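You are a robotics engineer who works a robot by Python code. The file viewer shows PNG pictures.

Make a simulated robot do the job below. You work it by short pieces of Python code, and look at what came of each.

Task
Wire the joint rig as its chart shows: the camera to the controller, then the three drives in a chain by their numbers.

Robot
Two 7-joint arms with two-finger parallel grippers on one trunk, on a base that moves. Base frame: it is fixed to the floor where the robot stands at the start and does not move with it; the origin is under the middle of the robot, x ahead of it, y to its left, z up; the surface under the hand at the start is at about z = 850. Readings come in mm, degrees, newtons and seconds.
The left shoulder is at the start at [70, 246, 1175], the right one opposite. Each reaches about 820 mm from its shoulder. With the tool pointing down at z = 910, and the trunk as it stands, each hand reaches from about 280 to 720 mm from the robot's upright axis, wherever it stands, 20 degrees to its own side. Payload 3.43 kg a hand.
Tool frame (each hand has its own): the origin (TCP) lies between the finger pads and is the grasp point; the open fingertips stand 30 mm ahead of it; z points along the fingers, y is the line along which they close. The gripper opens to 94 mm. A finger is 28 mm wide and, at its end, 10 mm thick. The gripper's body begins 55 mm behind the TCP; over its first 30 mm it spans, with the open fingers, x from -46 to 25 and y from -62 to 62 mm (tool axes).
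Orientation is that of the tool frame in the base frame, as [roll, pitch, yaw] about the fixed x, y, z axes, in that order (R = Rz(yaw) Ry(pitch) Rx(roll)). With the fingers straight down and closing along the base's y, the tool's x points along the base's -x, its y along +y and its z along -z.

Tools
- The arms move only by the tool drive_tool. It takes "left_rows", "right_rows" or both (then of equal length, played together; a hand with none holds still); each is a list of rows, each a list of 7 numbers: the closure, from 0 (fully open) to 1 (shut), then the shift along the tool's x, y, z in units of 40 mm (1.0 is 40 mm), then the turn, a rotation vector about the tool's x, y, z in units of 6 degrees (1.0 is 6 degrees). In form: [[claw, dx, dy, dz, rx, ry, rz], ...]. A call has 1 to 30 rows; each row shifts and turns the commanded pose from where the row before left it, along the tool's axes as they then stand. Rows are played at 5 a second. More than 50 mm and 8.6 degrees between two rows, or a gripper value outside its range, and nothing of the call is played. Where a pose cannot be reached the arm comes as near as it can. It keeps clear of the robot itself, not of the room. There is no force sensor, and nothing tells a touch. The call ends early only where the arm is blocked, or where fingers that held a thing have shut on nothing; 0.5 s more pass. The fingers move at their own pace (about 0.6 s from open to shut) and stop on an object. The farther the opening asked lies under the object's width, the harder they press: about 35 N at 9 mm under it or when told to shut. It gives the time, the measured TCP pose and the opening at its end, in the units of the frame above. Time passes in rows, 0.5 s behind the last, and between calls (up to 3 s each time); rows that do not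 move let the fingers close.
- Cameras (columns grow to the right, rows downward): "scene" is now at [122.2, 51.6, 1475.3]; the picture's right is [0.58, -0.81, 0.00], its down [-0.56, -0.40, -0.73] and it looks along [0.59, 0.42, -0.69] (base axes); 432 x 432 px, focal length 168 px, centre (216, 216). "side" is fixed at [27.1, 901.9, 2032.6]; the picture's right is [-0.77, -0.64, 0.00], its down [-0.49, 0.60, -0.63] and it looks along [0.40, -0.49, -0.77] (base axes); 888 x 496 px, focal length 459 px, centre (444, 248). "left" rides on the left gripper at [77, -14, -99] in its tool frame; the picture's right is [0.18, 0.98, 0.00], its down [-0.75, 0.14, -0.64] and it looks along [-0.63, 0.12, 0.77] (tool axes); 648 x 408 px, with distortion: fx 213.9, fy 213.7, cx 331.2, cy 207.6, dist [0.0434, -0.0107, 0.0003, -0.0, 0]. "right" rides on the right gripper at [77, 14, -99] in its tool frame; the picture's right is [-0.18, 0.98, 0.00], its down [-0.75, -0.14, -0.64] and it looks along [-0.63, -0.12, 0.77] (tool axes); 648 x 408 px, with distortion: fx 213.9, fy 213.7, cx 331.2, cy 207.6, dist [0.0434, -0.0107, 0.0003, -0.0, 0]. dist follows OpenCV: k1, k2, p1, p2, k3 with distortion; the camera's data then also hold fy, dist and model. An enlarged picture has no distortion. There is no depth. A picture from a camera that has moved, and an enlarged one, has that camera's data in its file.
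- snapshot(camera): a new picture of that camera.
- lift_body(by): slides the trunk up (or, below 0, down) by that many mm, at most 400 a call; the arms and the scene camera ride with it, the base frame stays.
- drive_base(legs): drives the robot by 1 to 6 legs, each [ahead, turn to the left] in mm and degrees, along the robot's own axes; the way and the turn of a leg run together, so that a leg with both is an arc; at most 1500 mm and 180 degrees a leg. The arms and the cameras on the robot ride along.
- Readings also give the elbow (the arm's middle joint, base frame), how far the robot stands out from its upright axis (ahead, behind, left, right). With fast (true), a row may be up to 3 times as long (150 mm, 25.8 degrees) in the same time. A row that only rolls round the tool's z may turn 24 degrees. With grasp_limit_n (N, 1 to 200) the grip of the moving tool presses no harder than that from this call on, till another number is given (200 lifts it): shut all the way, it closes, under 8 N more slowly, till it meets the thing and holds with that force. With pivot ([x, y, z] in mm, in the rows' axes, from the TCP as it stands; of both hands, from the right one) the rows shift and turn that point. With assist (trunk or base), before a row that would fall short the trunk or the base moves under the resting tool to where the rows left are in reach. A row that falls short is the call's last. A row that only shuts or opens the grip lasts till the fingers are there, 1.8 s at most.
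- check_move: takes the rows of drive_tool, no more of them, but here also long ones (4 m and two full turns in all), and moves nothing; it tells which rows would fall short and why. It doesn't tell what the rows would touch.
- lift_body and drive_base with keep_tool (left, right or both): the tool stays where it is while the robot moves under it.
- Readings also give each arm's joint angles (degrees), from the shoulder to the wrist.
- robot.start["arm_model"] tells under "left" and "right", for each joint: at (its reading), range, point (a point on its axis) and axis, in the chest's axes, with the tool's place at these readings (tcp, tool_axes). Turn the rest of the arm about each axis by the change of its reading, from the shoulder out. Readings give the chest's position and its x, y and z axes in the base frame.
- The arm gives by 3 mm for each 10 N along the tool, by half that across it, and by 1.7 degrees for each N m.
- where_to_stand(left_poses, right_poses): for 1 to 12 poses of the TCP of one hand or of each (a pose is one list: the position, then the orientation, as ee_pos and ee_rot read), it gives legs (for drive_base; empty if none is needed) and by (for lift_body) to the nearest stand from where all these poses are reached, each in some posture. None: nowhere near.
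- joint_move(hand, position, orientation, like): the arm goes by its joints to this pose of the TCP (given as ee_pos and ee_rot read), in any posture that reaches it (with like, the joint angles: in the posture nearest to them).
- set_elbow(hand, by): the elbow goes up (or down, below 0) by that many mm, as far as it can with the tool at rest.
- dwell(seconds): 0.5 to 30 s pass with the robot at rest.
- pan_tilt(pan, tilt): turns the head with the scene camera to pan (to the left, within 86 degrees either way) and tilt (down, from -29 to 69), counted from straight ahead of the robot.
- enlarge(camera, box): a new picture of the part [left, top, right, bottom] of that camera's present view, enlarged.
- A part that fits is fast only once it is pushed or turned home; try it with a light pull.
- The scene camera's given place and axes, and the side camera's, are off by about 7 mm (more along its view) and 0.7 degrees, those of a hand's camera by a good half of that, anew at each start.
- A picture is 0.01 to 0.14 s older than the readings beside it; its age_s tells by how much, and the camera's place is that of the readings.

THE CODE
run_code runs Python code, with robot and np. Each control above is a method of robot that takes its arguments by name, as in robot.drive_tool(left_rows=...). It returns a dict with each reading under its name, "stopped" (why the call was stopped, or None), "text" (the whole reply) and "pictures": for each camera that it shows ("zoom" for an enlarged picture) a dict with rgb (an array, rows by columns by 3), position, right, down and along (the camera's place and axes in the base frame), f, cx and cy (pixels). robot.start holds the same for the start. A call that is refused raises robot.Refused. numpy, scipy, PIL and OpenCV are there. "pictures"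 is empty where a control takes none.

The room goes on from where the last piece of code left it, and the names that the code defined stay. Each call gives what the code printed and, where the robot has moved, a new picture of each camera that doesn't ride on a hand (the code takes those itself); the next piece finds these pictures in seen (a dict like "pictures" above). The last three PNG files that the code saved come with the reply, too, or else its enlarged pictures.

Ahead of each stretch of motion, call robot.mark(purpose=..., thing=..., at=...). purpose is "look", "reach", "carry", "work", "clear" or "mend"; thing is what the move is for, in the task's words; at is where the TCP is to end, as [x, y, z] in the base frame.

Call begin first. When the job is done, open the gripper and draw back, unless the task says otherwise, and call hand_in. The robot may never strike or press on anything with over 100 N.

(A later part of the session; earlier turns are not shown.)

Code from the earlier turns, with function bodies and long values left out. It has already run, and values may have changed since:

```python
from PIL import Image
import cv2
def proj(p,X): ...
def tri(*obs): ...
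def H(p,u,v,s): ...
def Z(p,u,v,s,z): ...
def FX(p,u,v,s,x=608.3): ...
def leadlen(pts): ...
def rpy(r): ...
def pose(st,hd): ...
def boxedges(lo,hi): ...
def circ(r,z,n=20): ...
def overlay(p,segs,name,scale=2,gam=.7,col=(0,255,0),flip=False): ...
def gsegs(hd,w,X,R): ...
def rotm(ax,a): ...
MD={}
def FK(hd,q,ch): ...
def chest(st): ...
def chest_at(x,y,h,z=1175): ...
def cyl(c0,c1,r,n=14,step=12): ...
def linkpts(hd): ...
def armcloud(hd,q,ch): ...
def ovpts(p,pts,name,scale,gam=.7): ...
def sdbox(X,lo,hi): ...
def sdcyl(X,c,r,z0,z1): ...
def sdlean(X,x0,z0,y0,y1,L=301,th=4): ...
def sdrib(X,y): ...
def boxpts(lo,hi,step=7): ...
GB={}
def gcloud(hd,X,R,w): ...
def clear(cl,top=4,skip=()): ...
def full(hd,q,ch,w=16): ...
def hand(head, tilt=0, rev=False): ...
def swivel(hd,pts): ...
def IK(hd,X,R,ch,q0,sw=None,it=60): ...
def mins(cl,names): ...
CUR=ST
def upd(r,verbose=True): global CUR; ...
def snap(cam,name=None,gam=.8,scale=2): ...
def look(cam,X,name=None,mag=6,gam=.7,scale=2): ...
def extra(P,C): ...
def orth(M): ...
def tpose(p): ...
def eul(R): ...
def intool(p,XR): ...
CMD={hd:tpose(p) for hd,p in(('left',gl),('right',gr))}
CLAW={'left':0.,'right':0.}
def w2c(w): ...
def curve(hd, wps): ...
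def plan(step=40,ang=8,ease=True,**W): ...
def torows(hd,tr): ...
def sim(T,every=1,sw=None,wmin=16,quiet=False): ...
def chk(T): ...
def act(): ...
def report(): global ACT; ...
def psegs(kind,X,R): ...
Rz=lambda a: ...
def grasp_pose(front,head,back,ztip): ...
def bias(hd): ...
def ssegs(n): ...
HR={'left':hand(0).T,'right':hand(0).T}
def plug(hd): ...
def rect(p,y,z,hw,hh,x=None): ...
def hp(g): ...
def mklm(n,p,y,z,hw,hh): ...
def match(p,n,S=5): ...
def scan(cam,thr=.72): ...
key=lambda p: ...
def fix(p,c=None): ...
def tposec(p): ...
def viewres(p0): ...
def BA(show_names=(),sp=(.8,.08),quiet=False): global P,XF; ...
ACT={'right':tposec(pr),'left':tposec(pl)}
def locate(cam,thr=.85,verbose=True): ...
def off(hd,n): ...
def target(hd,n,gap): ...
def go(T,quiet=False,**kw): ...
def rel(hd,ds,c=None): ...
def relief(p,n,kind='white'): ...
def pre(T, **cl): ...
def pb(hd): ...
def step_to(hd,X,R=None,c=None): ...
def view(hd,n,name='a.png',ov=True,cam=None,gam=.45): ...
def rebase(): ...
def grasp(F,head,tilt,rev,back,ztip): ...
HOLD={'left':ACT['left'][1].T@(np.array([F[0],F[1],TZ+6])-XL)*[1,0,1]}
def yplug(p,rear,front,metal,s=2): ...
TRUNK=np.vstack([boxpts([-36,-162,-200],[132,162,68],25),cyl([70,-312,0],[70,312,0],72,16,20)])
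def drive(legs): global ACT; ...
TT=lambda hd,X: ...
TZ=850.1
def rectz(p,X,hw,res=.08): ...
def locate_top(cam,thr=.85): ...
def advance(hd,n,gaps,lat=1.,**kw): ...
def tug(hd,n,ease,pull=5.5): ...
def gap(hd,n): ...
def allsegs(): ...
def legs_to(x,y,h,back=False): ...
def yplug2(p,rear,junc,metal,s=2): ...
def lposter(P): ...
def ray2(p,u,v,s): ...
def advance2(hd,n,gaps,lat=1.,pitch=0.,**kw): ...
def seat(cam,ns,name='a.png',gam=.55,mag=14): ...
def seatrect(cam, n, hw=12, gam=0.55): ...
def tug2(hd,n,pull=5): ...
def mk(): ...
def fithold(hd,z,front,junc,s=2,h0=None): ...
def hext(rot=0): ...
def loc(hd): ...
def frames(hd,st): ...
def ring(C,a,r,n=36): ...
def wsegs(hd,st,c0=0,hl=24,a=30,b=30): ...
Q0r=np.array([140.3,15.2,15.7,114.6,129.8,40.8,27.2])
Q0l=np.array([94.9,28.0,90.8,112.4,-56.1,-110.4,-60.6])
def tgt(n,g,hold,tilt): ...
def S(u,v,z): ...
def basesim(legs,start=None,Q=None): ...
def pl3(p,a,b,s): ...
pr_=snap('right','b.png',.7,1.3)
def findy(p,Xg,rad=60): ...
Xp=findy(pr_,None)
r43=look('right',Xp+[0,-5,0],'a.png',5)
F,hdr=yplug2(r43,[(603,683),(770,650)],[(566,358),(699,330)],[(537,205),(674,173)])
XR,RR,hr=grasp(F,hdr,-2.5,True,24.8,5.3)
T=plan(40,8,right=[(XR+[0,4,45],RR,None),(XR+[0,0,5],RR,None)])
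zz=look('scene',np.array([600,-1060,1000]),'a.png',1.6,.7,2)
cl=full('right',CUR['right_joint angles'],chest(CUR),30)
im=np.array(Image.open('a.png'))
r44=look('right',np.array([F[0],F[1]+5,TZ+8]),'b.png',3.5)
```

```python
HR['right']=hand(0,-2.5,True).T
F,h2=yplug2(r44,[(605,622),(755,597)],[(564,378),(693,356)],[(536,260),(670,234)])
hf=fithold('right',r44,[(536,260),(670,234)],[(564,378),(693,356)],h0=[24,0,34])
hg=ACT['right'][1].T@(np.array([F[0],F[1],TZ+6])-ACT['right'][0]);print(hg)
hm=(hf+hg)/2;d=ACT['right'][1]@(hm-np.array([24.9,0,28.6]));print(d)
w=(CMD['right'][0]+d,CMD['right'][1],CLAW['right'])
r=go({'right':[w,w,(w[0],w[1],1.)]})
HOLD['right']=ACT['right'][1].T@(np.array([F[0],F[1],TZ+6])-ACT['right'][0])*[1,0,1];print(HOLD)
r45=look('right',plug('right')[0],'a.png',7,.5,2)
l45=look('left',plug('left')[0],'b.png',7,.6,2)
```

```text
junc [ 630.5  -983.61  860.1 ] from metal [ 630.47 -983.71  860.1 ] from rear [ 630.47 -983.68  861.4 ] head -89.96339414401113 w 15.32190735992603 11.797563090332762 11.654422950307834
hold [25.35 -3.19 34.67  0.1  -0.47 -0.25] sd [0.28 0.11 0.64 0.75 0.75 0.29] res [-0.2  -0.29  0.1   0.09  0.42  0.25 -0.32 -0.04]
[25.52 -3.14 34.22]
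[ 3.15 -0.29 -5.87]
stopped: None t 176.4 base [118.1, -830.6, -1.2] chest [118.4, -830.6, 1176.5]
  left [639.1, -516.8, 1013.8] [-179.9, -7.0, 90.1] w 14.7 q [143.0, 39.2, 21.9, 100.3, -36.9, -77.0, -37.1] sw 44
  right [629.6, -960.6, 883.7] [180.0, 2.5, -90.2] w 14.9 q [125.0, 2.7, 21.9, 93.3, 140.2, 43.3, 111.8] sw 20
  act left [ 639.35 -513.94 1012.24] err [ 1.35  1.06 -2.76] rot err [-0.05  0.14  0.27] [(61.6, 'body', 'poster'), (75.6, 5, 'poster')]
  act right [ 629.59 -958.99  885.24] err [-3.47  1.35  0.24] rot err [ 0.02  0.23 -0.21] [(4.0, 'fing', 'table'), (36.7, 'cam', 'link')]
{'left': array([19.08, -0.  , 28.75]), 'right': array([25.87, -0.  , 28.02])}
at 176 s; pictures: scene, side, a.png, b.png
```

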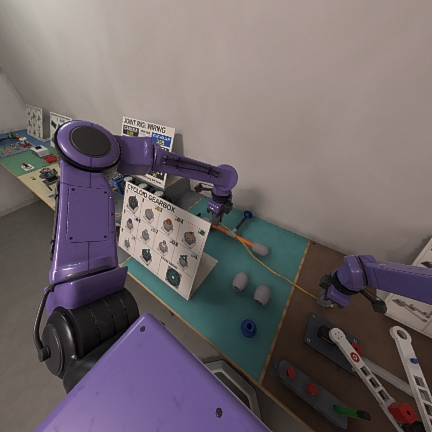

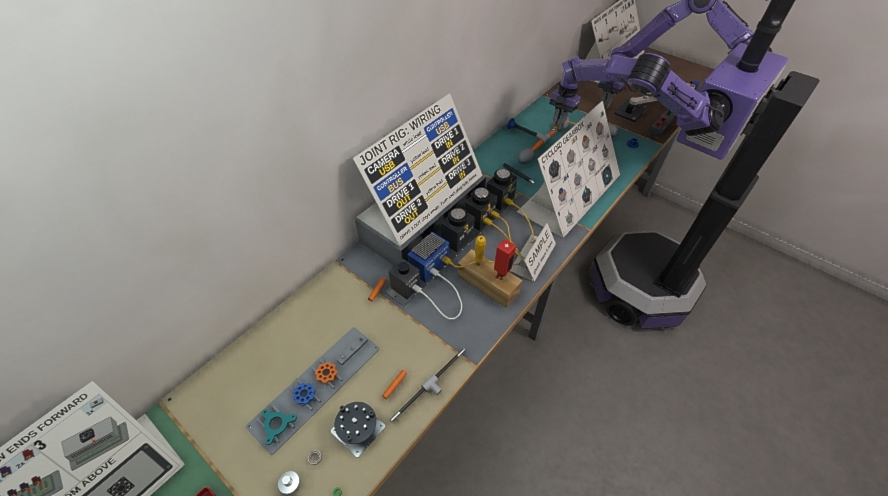

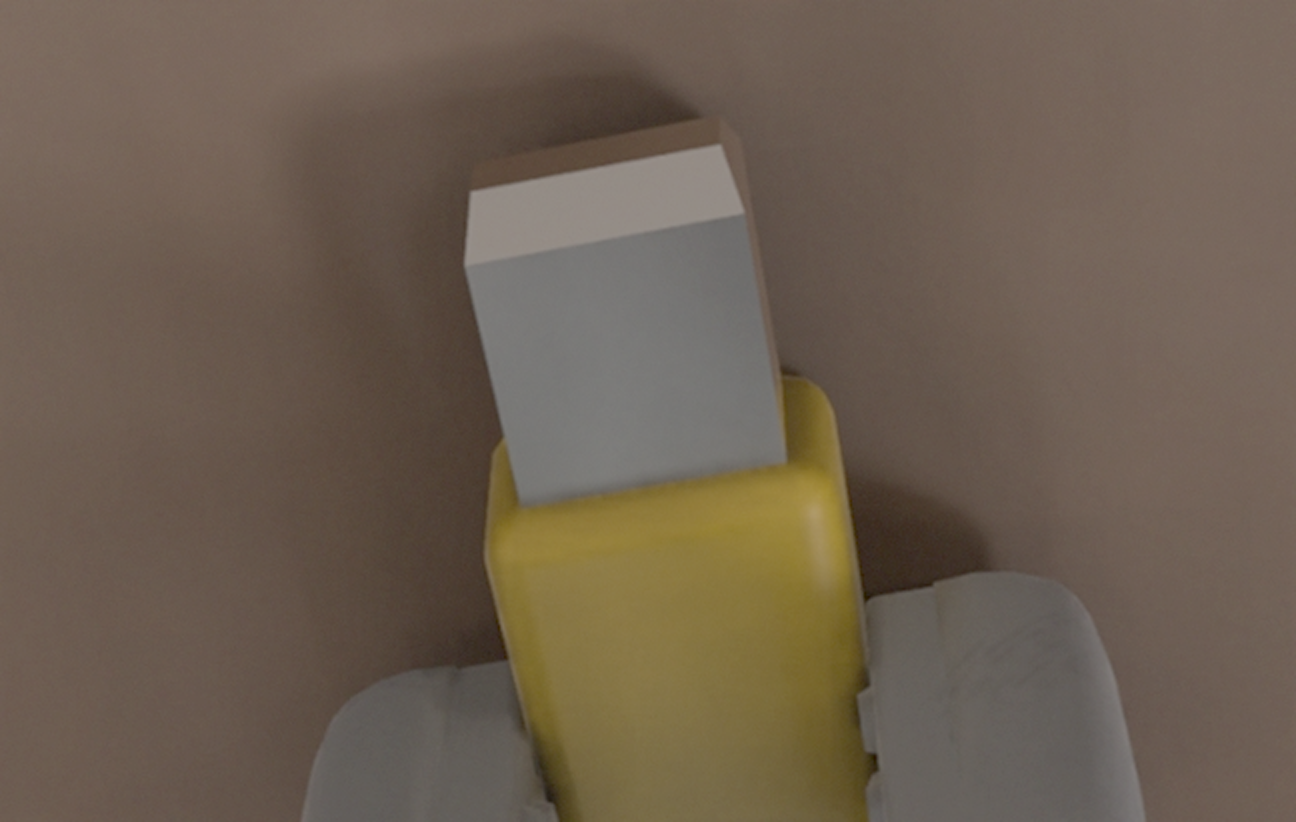

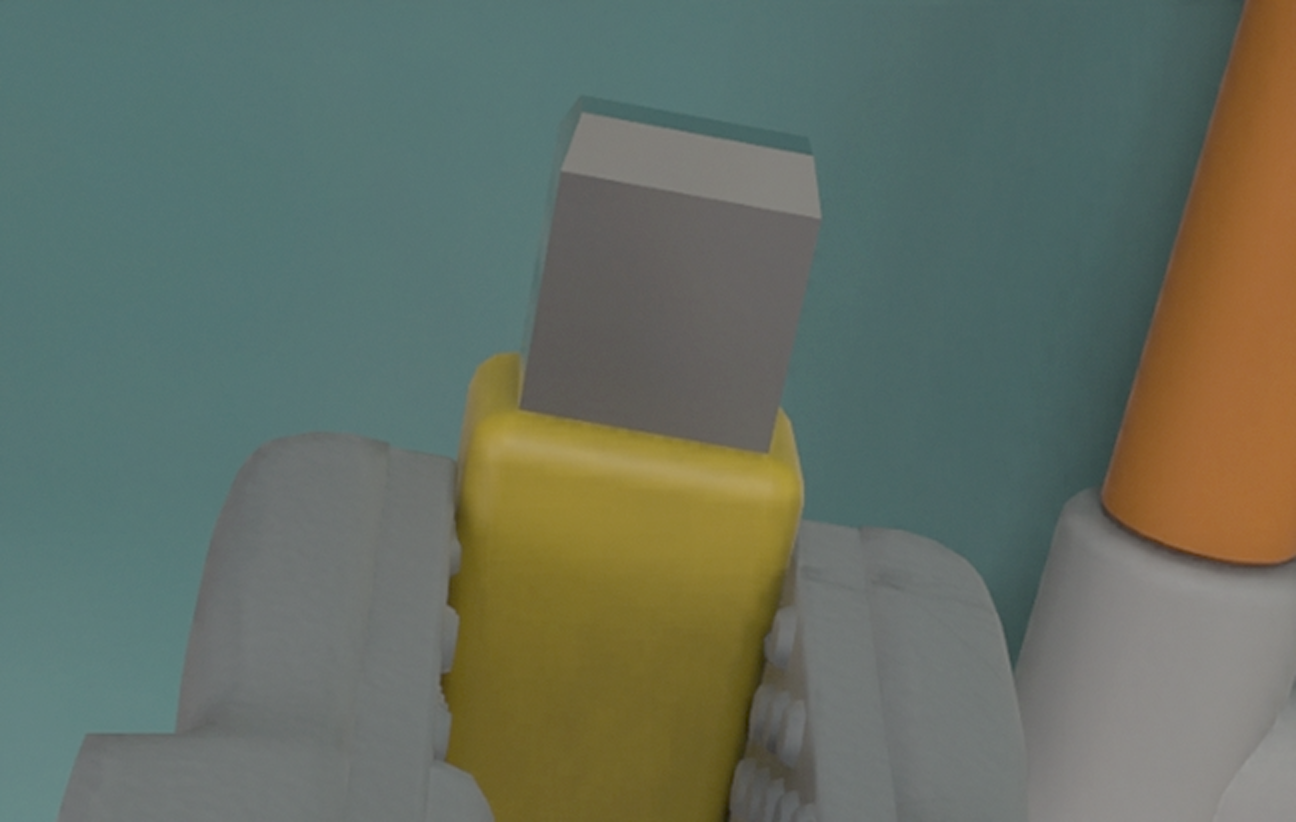

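```python
hr_=fithold('right',r45,[(465,265),(743,212)],[(520,506),(786,463)])
hl_=fithold('left',l45,[(561,170),(821,218)],[(520,408),(769,451)])
HOLD['right']=hr_*[1,0,1];HOLD['left']=hl_*[1,0,1]
XL0,XR0=CMD['left'][0],CMD['right'][0]
T=plan(42,8,left=[([637,-545,1060],None,None),([622,-590,1155],hand(87,7,True),None),([553,-632,1175],hand(83,7,True),None)],
 right=[(XR0+[-2,0,85],None,None),([615,-995,1130],hand(-88,-2.5,True),None),([545,-1058,1175],hand(-85,-2.5,True),None)])
sim(T,2);chk(T)
def relief(hd,X,R): return X+R@(HOLD[hd]+HR[hd]@[-36,0,0])
print([round(np.linalg.norm(relief('left',*a[:2])-relief('right',*b[:2]))) for a,b in zip(T['left'],T['right'])],np.linalg.norm(relief('left',*ACT['left'])-relief('right',*ACT['right'])))
ch=chest(CUR);Q={hd:np.array(CUR[hd+'_joint angles']) for hd in MD}
for hd in MD:
    for x,R,c in T[hd]: Q[hd],e=IK(hd,x,R,ch,Q[hd])
A=ch[1].T@(relief('left',*T['left'][-1][:2])-ch[0]);B=ch[1].T@(relief('right',*T['right'][-1][:2])-ch[0]);s=np.linspace(0,1,41)[:,None]
CAB=A*(1-s)+B*s+4*s*(1-s)*np.array([-8,0,-95]);TR0=TRUNK
L=[[0,-66.8],[-965,-44],[0,108]]
basesim(L,Q=Q);TRUNK=CAB;basesim(L,Q=Q);TRUNK=TR0
```

```text
hold [24.64  0.03 27.21 -0.31  0.05 -0.21] sd [0.15 0.06 0.31 0.48 0.48 0.16] res [-0.4  -0.56  0.31  0.52  0.49  0.56 -0.39 -0.51]
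hold [18.41 -0.   30.81 -0.27 -1.29  0.22] sd [0.18 0.07 0.33 0.61 0.61 0.16] res [ 0.17 -0.04 -0.11 -0.25  0.1   0.1  -0.17  0.21]
 0 | l [ 638 -525 1027] e0 j7 -36 sw 44 [(62.4, 'body', 'poster'), (79.4, 5, 'poster')] | r [ 633 -960  909] e0 j7 110 sw 20 [(28.2, 'fing', 'table'), (52.1, 'cam', 'link')] | arms 343
 2 | l [ 636 -550 1070] e0 j7 -34 sw 43 [(62.2, 'body', 'poster'), (86.0, 'fing', 'poster')] | r [ 630 -961  988] e0 j7 106 sw 21 [(74.7, 'fing', 'link2'), (107.5, 'fing', 'table')] | arms 312
 4 | l [ 631 -569 1118] e0 j7 -33 sw 42 [(80.9, 'fing', 'poster'), (83.0, 'body', 'poster')] | r [ 625 -974 1066] e0 j7 99 sw 21 [(126.7, 'fing', 'link2'), (127.9, 'fing', 'link')] | arms 303
 6 | l [ 618 -595 1159] e0 j7 -31 sw 40 [(76.5, 'fing', 'poster'), (113.4, 'body', 'poster')] | r [  611 -1001  1139] e0 j7 90 sw 23 [(162.1, 'fing', 'link'), (189.3, 'fing', 'link2')] | arms 303
 8 | l [ 567 -626 1174] e0 j7 -27 sw 39 [(54.9, 'fing', 'poster'), (112.7, 'body', 'rib')] | r [  559 -1047  1174] e0 j7 84 sw 26 [(178.6, 'fing', 'link'), (209.9, 2, 'link2')] | arms 317
 9 | l [ 553 -632 1175] e0 j7 -26 sw 39 [(54.6, 'fing', 'poster'), (107.9, 'cam', 'rib')] | r [  545 -1058  1175] e1 j7 88 sw 36 [(177.1, 'fing', 'link'), (202.7, 'fing', 'link2')] | arms 322
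every row is in reach
[426, 408, 393, 386, 382, 380, 380, 385, 395, 400] 437.41120484337654
end 118 111 -4.0 [(29.6, ('trunk', 'rsd')), (30.7, ('right', 'poster')), (31.1, ('left', 'poster')), (37.0, ('right', 'rib')), (37.6, ('left', 'rib')), (49.7, ('trunk', 'sample')), (67.0, ('trunk', 'block')), (73.4, ('left', 'rsd')), (75.6, ('trunk', 'ysd'))]
end 118 111 -4.0 [(22.7, ('trunk', 'poster')), (30.7, ('right', 'poster')), (31.1, ('left', 'poster')), (36.3, ('trunk', 'ysd')), (37.0, ('right', 'rib')), (37.6, ('left', 'rib')), (49.0, ('trunk', 'rib')), (73.4, ('left', 'rsd')), (83.7, ('trunk', 'link'))]
at 176 s; pictures: scene, side
```

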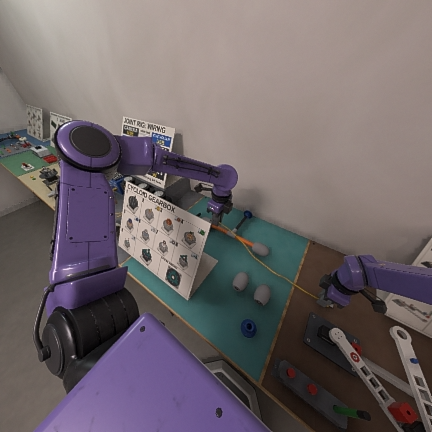

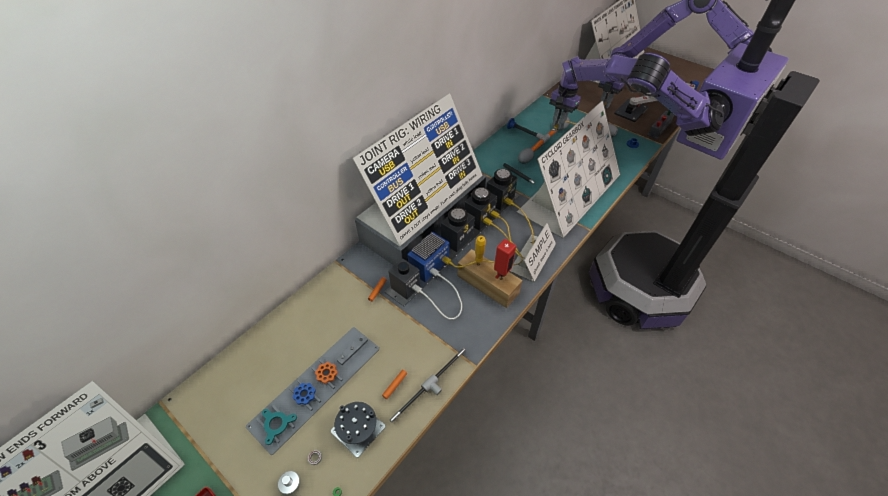

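```python
T=plan(42,8,left=[([637,-545,1060],None,None),([622,-590,1160],hand(87,7,True),None),([556,-630,1190],hand(83,7,True),None)],
 right=[(XR0+[-2,0,85],None,None),([615,-995,1135],hand(-88,-2.5,True),None),([552,-1060,1188],hand(-85,-2.5,True),None)])
chk(T)
robot.mark(purpose='carry',thing='third yellow lead, to DRIVE 2 OUT and DRIVE 3 IN',at=[552,-1060,1188])
r=go(T)
sc=snap('scene','a.png');sd2=look('side',np.array([550,-850,1100]),'b.png',3,.7,1.5)
ims=[]
for hd in MD:
    z=look(hd,plug(hd)[0],None,4);overlay(z,psegs('yellow',*plug(hd)),'c.png',1.,.6);ims.append(np.array(Image.open('c.png')))
Image.fromarray(np.hstack(ims)).save('c.png')
```

```text
every row is in reach
stopped: None t 179.2 base [118.2, -830.6, -1.2] chest [118.4, -830.8, 1176.3]
  left [556.5, -628.3, 1191.3] [-179.9, -7.1, 83.1] w 14.7 q [161.8, 35.8, 38.9, 108.0, -12.2, -104.4, -20.1] sw 46
  right [552.6, -1059.0, 1185.5] [-180.0, 2.1, -85.0] w 14.9 q [166.2, 34.5, 29.6, 106.8, 116.4, 94.8, 88.9] sw 43
  act left [ 556.71 -628.89 1189.82] err [ 0.71  1.11 -0.18] rot err [0.08 0.04 0.05] [(63.9, 'fing', 'poster'), (114.0, 'cam', 'rib')]
  act right [  552.44 -1060.69  1186.83] err [ 0.44 -0.69 -1.17] rot err [-0.16  0.08 -0.1 ] [(189.5, 'fing', 'link'), (207.6, 2, 'link2')]
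at 179 s; pictures: scene, side, a.png, b.png, c.png
```

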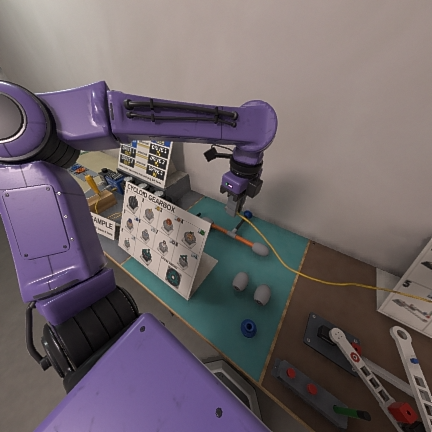

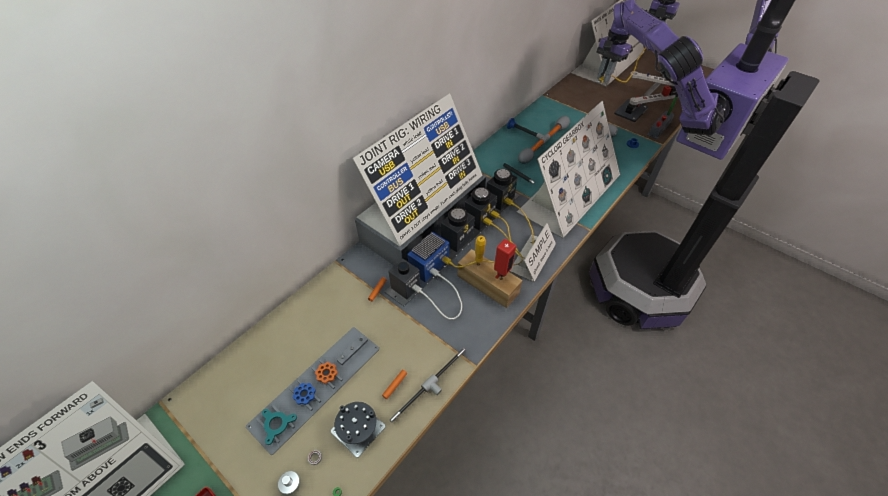

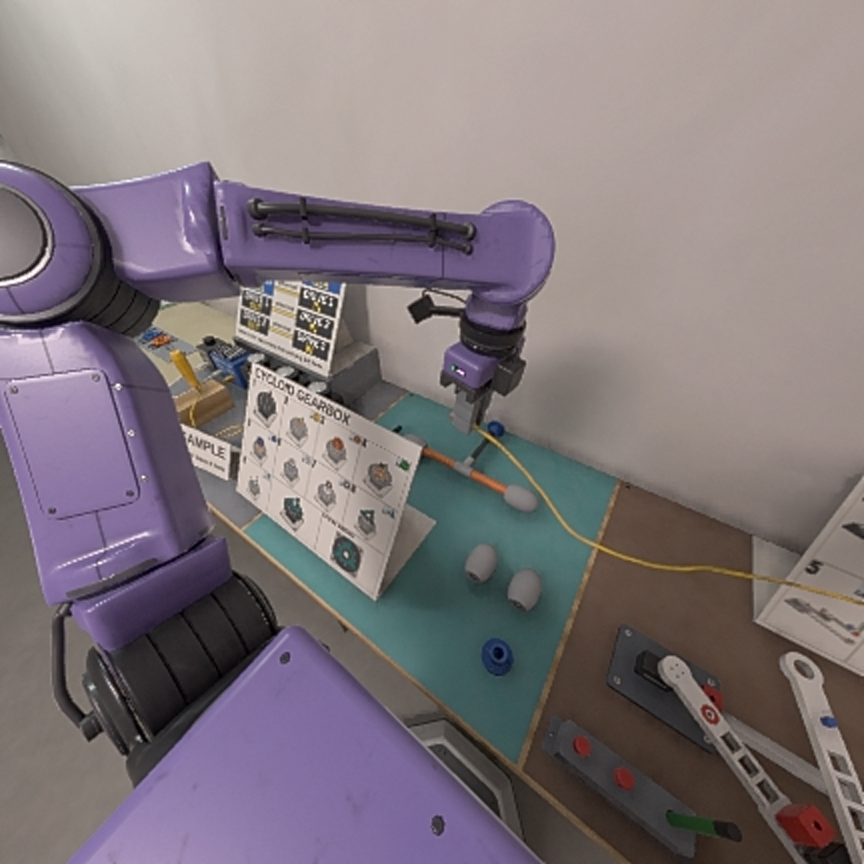

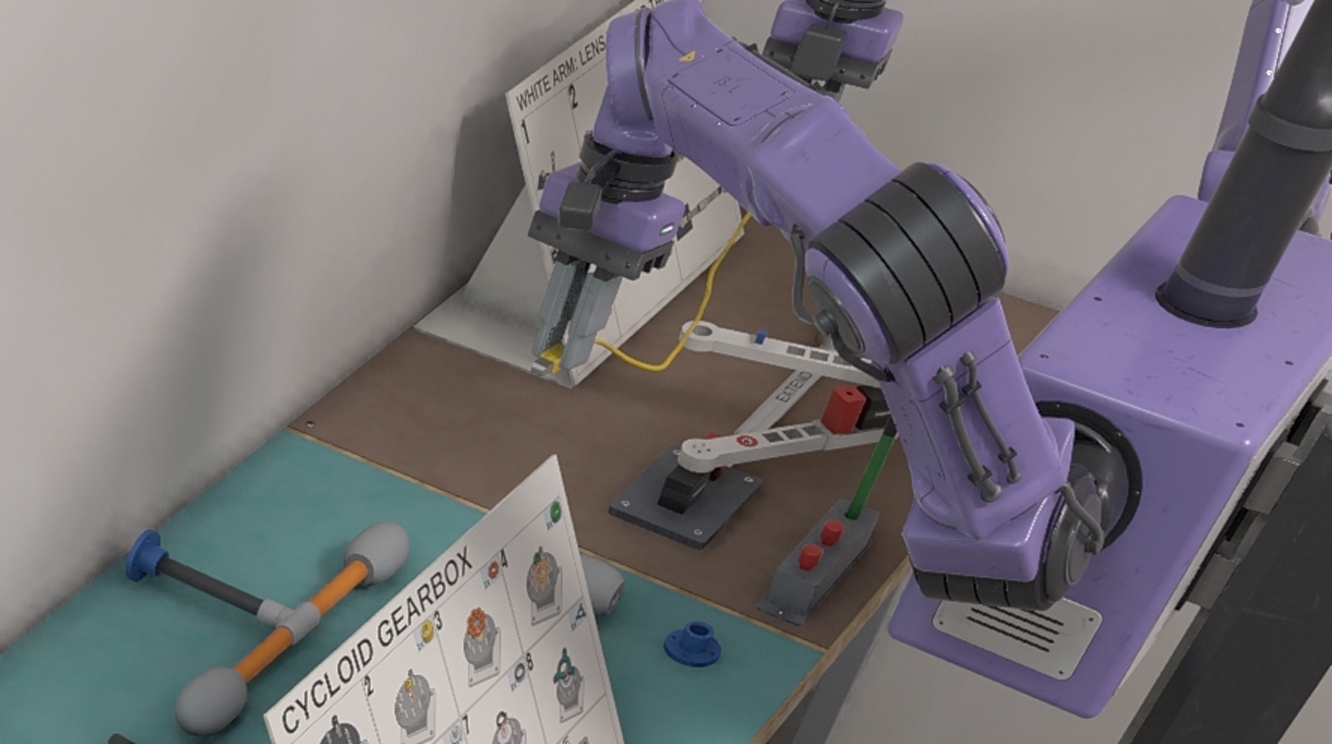

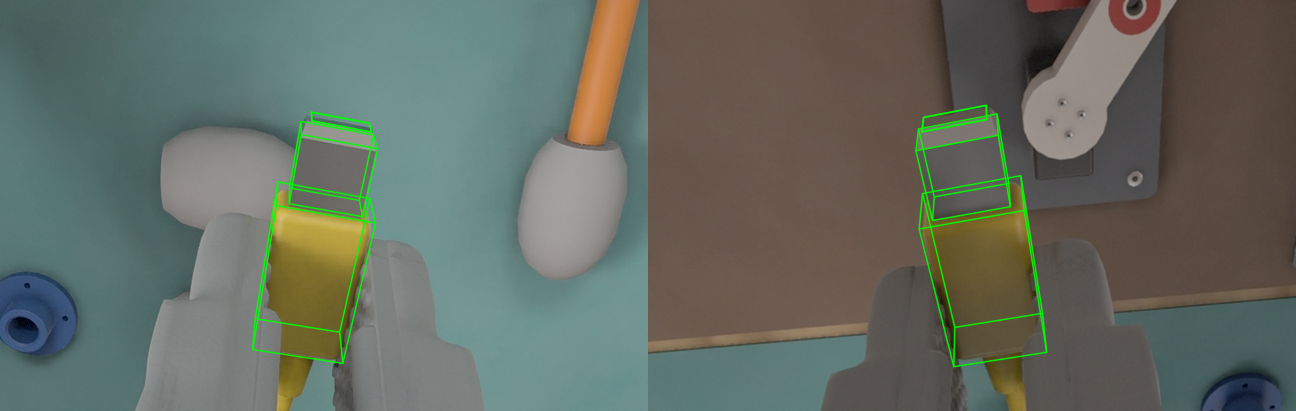

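```python
pl=np.array([(597,342),(620,354),(640,365),(655,369),(668,362),(685,338),(700,315),(709,292),(712,270),(730,243),(748,215)],float)
pl=np.vstack([np.linspace(a,b,10,endpoint=False) for a,b in zip(pl[:-1],pl[1:])]);C_=[relief('left',*ACT['left'])]
for u,v in[(520,468),(560,522),(598,546),(640,562),(680,569),(752,576),(810,588)]:
    best=[tri(H(sc,u,v,2),H(sd2,U,V,1.5)) for U,V in pl];best.sort(key=lambda o:np.max(o[1])+.02*abs(o[0][0]-545));print(best[0]);C_.append(best[0][0])
C_.append(relief('right',*ACT['right']));C_=np.vstack([np.linspace(a,b,6) for a,b in zip(C_[:-1],C_[1:])]);ch=chest(CUR);CAB=(C_-ch[0])@ch[1]
L=[[0,-66],[-968,-45],[0,109]]
basesim(L);TRUNK=CAB;basesim(L);TRUNK=TR0
x,y,h=118.4,-830.8,-67.2;dm=1e9
for i in range(100): h-=.225;x-=9.68*np.cos(np.radians(h));y-=9.68*np.sin(np.radians(h));h-=.225;dm=min(dm,np.hypot(387-x,max(0,abs(y+245)-20)))
print('leg centre distance',dm)
```

```text
(array([ 544.99, -714.03, 1133.57]), [0.45, 0.45])
(array([ 528.35, -785.51, 1090.06]), [0.22, 0.22])
(array([ 543.19, -839.27, 1060.33]), [0.03, 0.03])
(array([ 536.62, -884.37, 1078.84]), [0.22, 0.22])
(array([ 541.6 , -919.81, 1094.62]), [0.25, 0.25])
(array([ 550.66, -971.17, 1125.71]), [0.17, 0.17])
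(array([  560.61, -1014.98,  1128.04]), [4.61, 4.61])
end 113 113 -3.2 [(29.4, ('trunk', 'rsd')), (42.1, ('right', 'rib')), (43.4, ('right', 'poster')), (43.7, ('left', 'rib')), (47.1, ('left', 'poster')), (52.3, ('trunk', 'sample')), (68.9, ('left', 'rsd')), (69.5, ('trunk', 'block')), (78.6, ('trunk', 'ysd'))]
end 113 113 -3.2 [(18.4, ('trunk', 'poster')), (42.1, ('right', 'rib')), (42.8, ('trunk', 'rib')), (43.4, ('right', 'poster')), (43.7, ('left', 'rib')), (46.4, ('trunk', 'ysd')), (47.1, ('left', 'poster')), (68.9, ('left', 'rsd')), (88.5, ('trunk', 'rsd'))]
leg centre distance 355.49593574940263
at 179 s; pictures: none, as the robot has not moved
```

```python
L=[[0,-66],[-990,-44.6],[0,108.6]]
basesim(L);TRUNK=CAB;basesim(L);TRUNK=TR0
robot.mark(purpose='carry',thing='third yellow lead, to DRIVE 2 OUT and DRIVE 3 IN',at=[536,-110,1187])
r=drive(L);report()
snap('right','a.png',.7,1.5);snap('scene','b.png');look('side',np.array([540,50,1050]),'c.png',2.5,.8,1.5);
```

```text
end 110 134 -3.2 [(29.4, ('trunk', 'rsd')), (43.5, ('right', 'poster')), (46.1, ('right', 'rib')), (48.2, ('left', 'poster')), (51.1, ('left', 'rib')), (56.3, ('trunk', 'sample')), (68.9, ('left', 'rsd')), (70.8, ('trunk', 'block')), (79.5, ('trunk', 'ysd'))]
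end 110 134 -3.2 [(30.5, ('trunk', 'poster')), (36.8, ('trunk', 'ysd')), (43.5, ('right', 'poster')), (46.1, ('right', 'rib')), (48.2, ('left', 'poster')), (51.1, ('left', 'rib')), (57.0, ('trunk', 'rib')), (68.9, ('left', 'rsd')), (85.0, ('trunk', 'rsd'))]
stopped: None t 192.3 base [76.3, 126.4, 2.0] chest [73.3, 128.5, 1176.3]
  left [496.3, 357.2, 1188.4] [-179.9, -7.0, 86.6] w 14.7 q [161.8, 35.7, 38.8, 108.0, -12.1, -104.2, -20.3] sw 46
  right [520.2, -72.3, 1185.0] [179.9, 2.3, -81.6] w 14.9 q [166.2, 34.5, 29.6, 106.9, 116.4, 94.8, 88.9] sw 43
[]
  act left [ 497.62  358.44 1188.87] err [0.66 0.62 0.23] rot err [-0.04  0.03 -0.02] [(179.6, 'fing', 'rsd'), (197.3, 'fing', 'ysd')]
  act right [ 519.79  -72.36 1185.81] err [-0.21 -0.03  0.41] rot err [-0.05  0.04 -0.  ] [(78.1, 'fing', 'poster'), (91.1, 'cam', 'rib')]
at 192 s; pictures: scene, side, a.png, b.png, c.png
```

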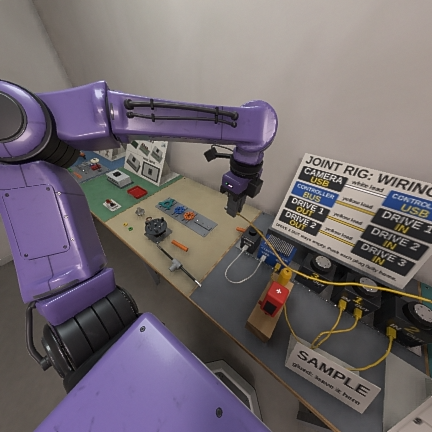

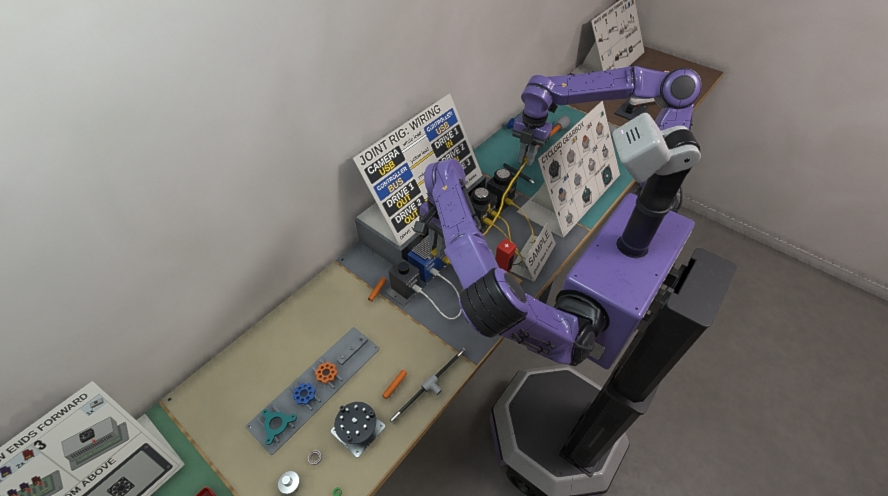

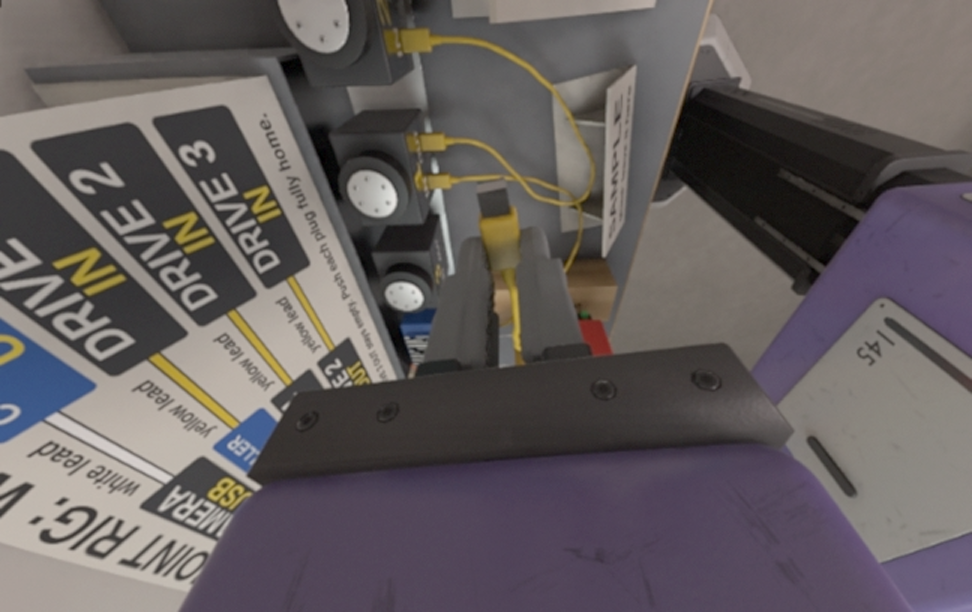

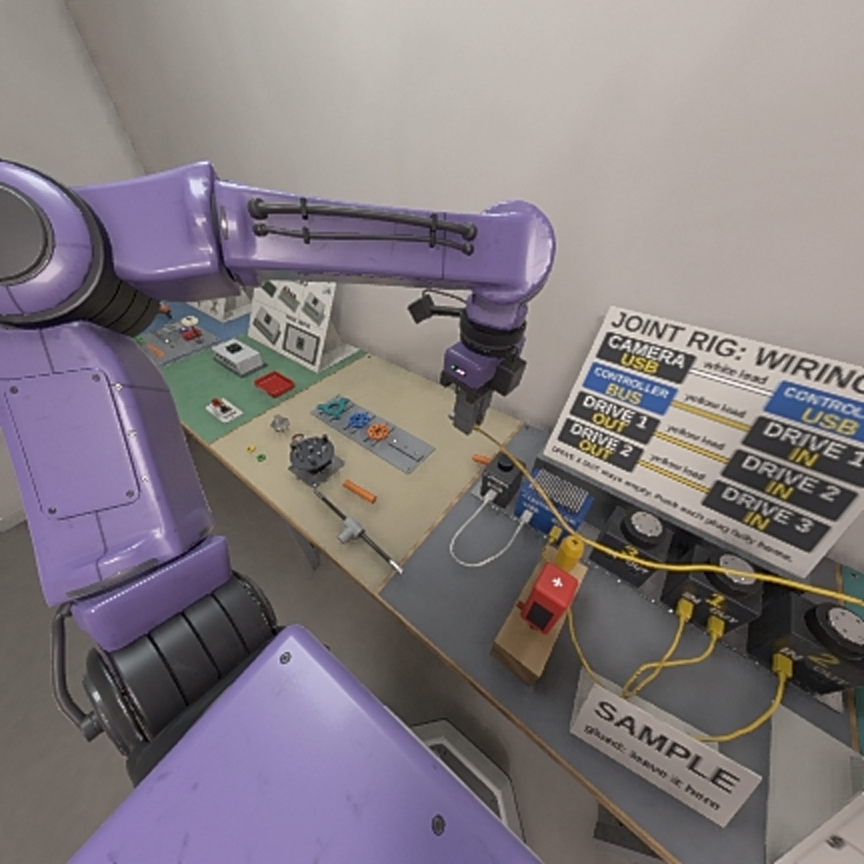

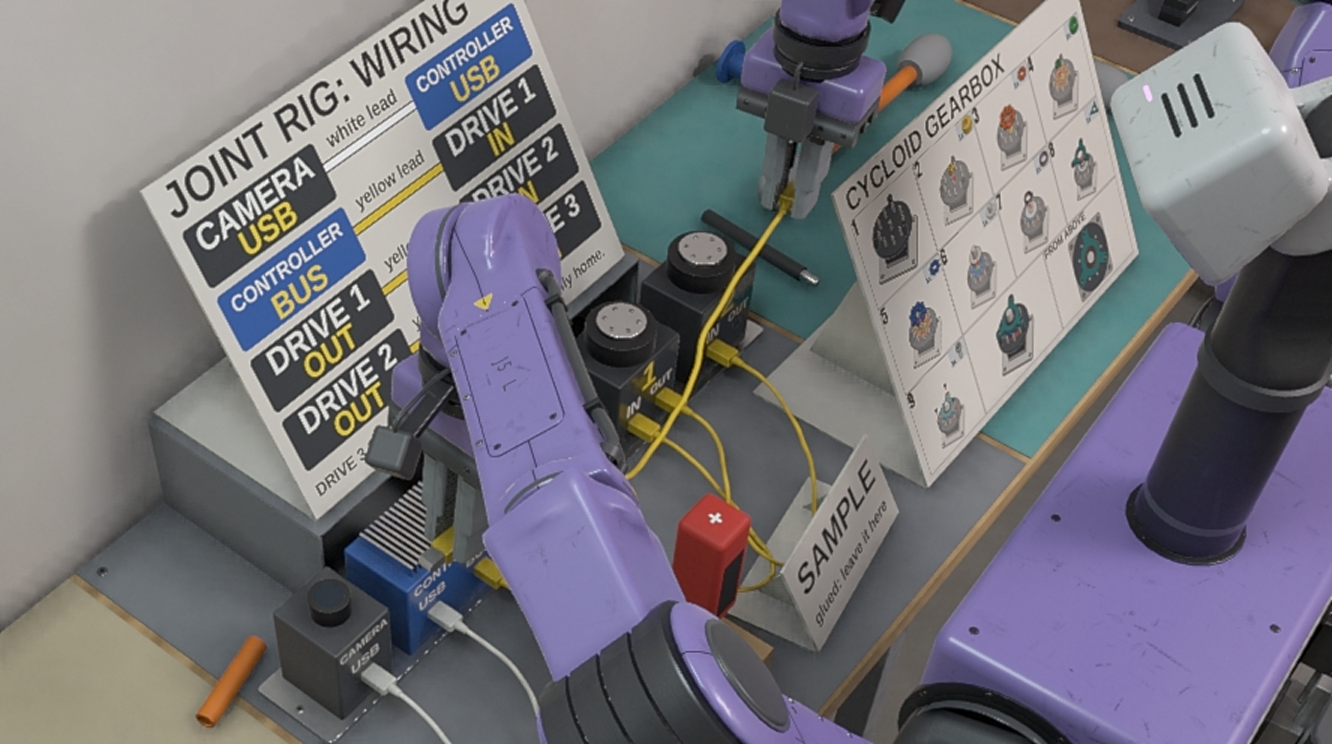

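```python
Xt,Rt=target('right','d2out',16);print(Xt)
for a in(0,40,70,100):
    ch=chest_at(73.3+a,128.5+a*.038,2.2,1176);out=[]
    for sw in(8,14,20,28):
        q,e=IK('right',Xt,Rt,ch,Q0r,sw);out.append((sw,round(e),round(q[1]))+clear(full('right',q,ch,15),1,skip=('d2','d1'))[0][:2])
    X,R=target('left','d3in',17);q,e=IK('left',X,R,ch,Q0l,55)
    print(a,out,'| left',round(e),clear(full('left',q,ch,15),2,skip=('d3',)))
basesim([[75,0]])
```

```text
[ 568.95 -181.52  922.88]
0 [(8, 0, 14, 8.3, 4), (14, 0, 19, 6.1, 4), (20, 0, 24, 4.3, 4), (28, 0, 31, 1.3, 4)] | left 0 [(3.8, 'fing', 'block'), (16.6, 'body', 'ysd')]
40 [(8, 0, 14, 9.3, 5), (14, 0, 20, 7.5, 4), (20, 0, 25, 5.3, 4), (28, 0, 32, 3.9, 4)] | left 0 [(3.8, 'fing', 'block'), (16.6, 'body', 'ysd')]
70 [(8, 0, 15, 9.5, 5), (14, 0, 20, 9.2, 5), (20, 0, 25, 6.7, 4), (28, 0, 33, 4.2, 4)] | left 0 [(3.8, 'fing', 'block'), (16.6, 'body', 'ysd')]
100 [(8, 0, 15, 9.7, 5), (14, 0, 20, 8.4, 5), (20, 0, 26, 5.9, 5), (28, 0, 33, 4.3, 5)] | left 0 [(3.8, 'fing', 'block'), (16.6, 'body', 'ysd')]
end 148 131 2.0 [(75.8, ('right', 'poster')), (77.0, ('trunk', 'sample')), (96.9, ('right', 'rib')), (99.0, ('trunk', 'block')), (111.8, ('trunk', 'rsd')), (129.0, ('trunk', 'table')), (167, ('base', -229)), (173.9, ('right', 'd1')), (174.0, ('right', 'chart'))]
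at 192 s; pictures: none, as the robot has not moved
```

```python
robot.mark(purpose='carry',thing='third yellow lead, to DRIVE 2 OUT and DRIVE 3 IN',at=[585,-70,1186])
r=drive([[65,0]]);report()
T=plan(42,8,left=[([588,215,1128],hand(75,7,True),None),([572,125,1068],hand(42,7,True),None),([540,82,1020],hand(0,7,True),None)],
 right=[([590,-85,1115],hand(-46,-2.5,True),None),([576,-92,1035],hand(-6,-2.5,True),None),([566,-104,952],Rt,None)])
for k in T: T[k].append(T[k][-1])
sim(T,2);chk(T)
```

```text
stopped: None t 194.3 base [140.1, 130.8, 2.2] chest [139.5, 132.4, 1176.4]
  left [562.1, 360.2, 1190.2] [-179.8, -6.9, 86.5] w 14.7 q [161.8, 35.7, 38.8, 108.0, -12.1, -104.2, -20.3] sw 46
  right [584.8, -69.7, 1184.9] [179.8, 2.3, -81.7] w 14.9 q [166.2, 34.5, 29.6, 106.9, 116.3, 94.8, 88.9] sw 43
[]
  act left [ 563.08  359.96 1187.55] err [ 0.43 -0.25 -1.24] rot err [ 0.03 -0.01  0.02] [(196.1, 'fing', 'camera'), (205.8, 'fing', 'ysd')]
  act right [ 583.21  -69.9  1186.15] err [-1.86  0.46  0.83] rot err [0.01 0.04 0.06] [(90.4, 'fing', 'poster'), (122.8, 4, 'rib')]
 0 | l [ 568  338 1181] e0 j7 -20 sw 44 [(184.6, 'fing', 'ysd'), (186.7, 'fing', 'camera')] | r [ 587  -73 1177] e0 j7 85 sw 44 [(84.1, 'fing', 'poster'), (118.0, 4, 'rib')] | arms 306
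 2 | l [ 583  271 1155] e0 j7 -20 sw 39 [(125.3, 'fing', 'ysd'), (151.6, 'fing', 'rsd')] | r [ 590  -80 1147] e0 j7 73 sw 46 [(73.6, 'fing', 'poster'), (98.5, 'body', 'poster')] | arms 243
 4 | l [ 588  218 1130] e0 j7 -23 sw 38 [(83.7, 'fing', 'ysd'), (133.9, 'fing', 'rsd')] | r [ 590  -85 1117] e0 j7 61 sw 48 [(68.0, 'fing', 'poster'), (74.7, 'body', 'poster')] | arms 194
 6 | l [ 586  182 1109] e0 j7 -27 sw 38 [(58.9, 'fing', 'ysd'), (114.2, 'fing', 'd3')] | r [ 588  -87 1091] e0 j7 48 sw 49 [(52.2, 'body', 'poster'), (62.9, 'fing', 'poster')] | arms 156
 8 | l [ 580  152 1089] e0 j7 -33 sw 40 [(46.0, 'fing', 'ysd'), (88.0, 'fing', 'd3')] | r [ 582  -89 1065] e0 j7 36 sw 50 [(31.3, 'body', 'poster'), (56.5, 'fing', 'poster')] | arms 130
10 | l [ 572  124 1067] e0 j7 -43 sw 44 [(43.7, 'fing', 'ysd'), (65.2, 'fing', 'd3')] | r [ 576  -92 1033] e0 j7 29 sw 51 [(25.6, 'body', 'poster'), (43.0, 'fing', 'd1')] | arms 109
12 | l [ 561  103 1047] e0 j7 -53 sw 48 [(46.0, 'fing', 'ysd'), (49.2, 'fing', 'd3')] | r [ 572  -96 1002] e0 j7 29 sw 51 [(23.9, 'body', 'poster'), (27.1, 'fing', 'd1')] | arms 93
14 | l [ 549   88 1031] e0 j7 -63 sw 52 [(42.1, 'body', 'ysd'), (49.1, 'fing', 'ysd')] | r [ 568 -101  972] e0 j7 30 sw 50 [(26.9, 'fing', 'd1'), (27.0, 'fing', 'd2')] | arms 90
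16 | l [ 540   82 1020] e0 j7 -71 sw 55 [(33.1, 'body', 'ysd'), (49.2, 'fing', 'ysd')] | r [ 566 -104  952] e0 j7 32 sw 50 [(28.0, 'fing', 'd1'), (28.0, 'fing', 'd2')] | arms 93
17 | l [ 540   82 1020] e0 j7 -71 sw 55 [(33.1, 'body', 'ysd'), (49.2, 'fing', 'ysd')] | r [ 566 -104  952] e0 j7 32 sw 50 [(28.0, 'fing', 'd1'), (28.0, 'fing', 'd2')] | arms 93
every row is in reach
at 195 s; pictures: scene, side
```

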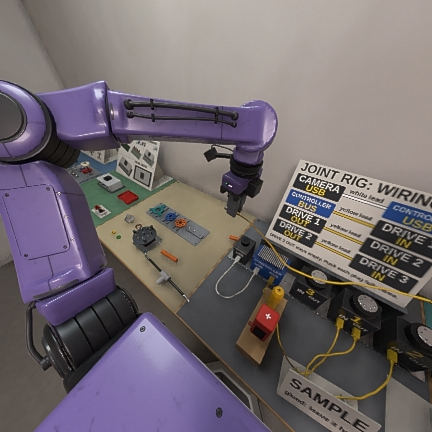

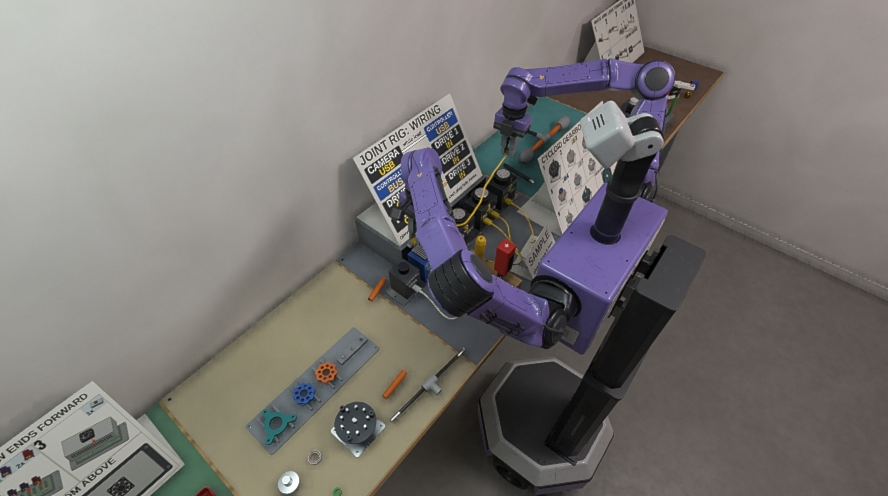

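```python
robot.mark(purpose='carry',thing='third yellow lead, plug to DRIVE 2 OUT',at=[566,-104,952])
r=go(T)
def loc(hd): return locate_top(hd,.78)
loc('left');loc('right')
Xp=plug('right')[0]+[5,0,0]
za=look('left',Xp,'a.png',10,.6,2);zb=look('right',Xp,'b.png',8,.5,2)
look('scene',np.array([520,-60,900]),'c.png',2.2,.7,2)
ch=chest(CUR)
for sw in(50,20,14,8):
    q,e=IK('right',*CMD['right'],ch,np.array(CUR['right_joint angles']),sw);print(sw,round(e),q,FK('right',q,ch)[2][3],clear(full('right',q,ch,15),1,skip=('d1','d2')))
```

```text
stopped: None t 198.9 base [140.2, 130.8, 2.2] chest [138.8, 133.1, 1176.2]
  left [537.7, 82.1, 1021.7] [-180.0, -7.1, 0.0] w 14.7 q [121.1, 6.4, 69.2, 103.2, -46.3, -80.8, -70.5] sw 55
  right [566.6, -104.5, 952.4] [180.0, 2.3, 0.0] w 14.9 q [137.3, 51.4, 30.4, 121.6, 87.5, 73.1, 31.7] sw 57
  act left [ 537.93   82.19 1020.72] err [-2.07  0.19  0.72] rot err [ 0.15 -0.15  0.26] [(33.1, 'body', 'ysd'), (47.9, 'fing', 'ysd')]
  act right [ 564.75 -104.88  954.12] err [-1.25 -0.88  2.12] rot err [-0.02 -0.17 -0.1 ] [(24.8, 4, 'poster'), (27.6, 'fing', 'd2')]
  top left ['d1s0', 'd1s1', 'd1s2', 'd1s3', 'd3s2'] rms px 0.18 true [ 537.67   82.37 1021.46] vs given [-0.26  0.19  0.75] bias [-2.33  0.37  1.46]
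  top right ['d1s1', 'd1s2', 'd1s3', 'd1s4', 'd2s1', 'd2s2'] rms px 0.24 true [ 565.09 -104.57  953.25] vs given [ 0.35  0.3  -0.87] bias [-0.91 -0.57  1.25]
50 0 [141.98  45.5   23.76 121.6   95.34  66.15  31.46] [ 376.22 -303.21 1325.97] [(29.3, 4, 'poster')]
20 0 [150.57  18.85   7.13 121.59 134.58  43.44  17.03] [ 381.54 -194.87 1401.41] [(30.4, 5, 'poster')]
14 0 [151.16  13.35   4.63 121.59 144.67  40.6   10.61] [ 381.82 -169.32 1409.18] [(30.4, 5, 'poster')]
8 0 [151.5    7.83   2.23 121.59 155.48  38.66   2.94] [ 381.82 -143.1  1414.26] [(29.9, 5, 'poster')]
at 199 s; pictures: scene, side, a.png, b.png, c.png
```

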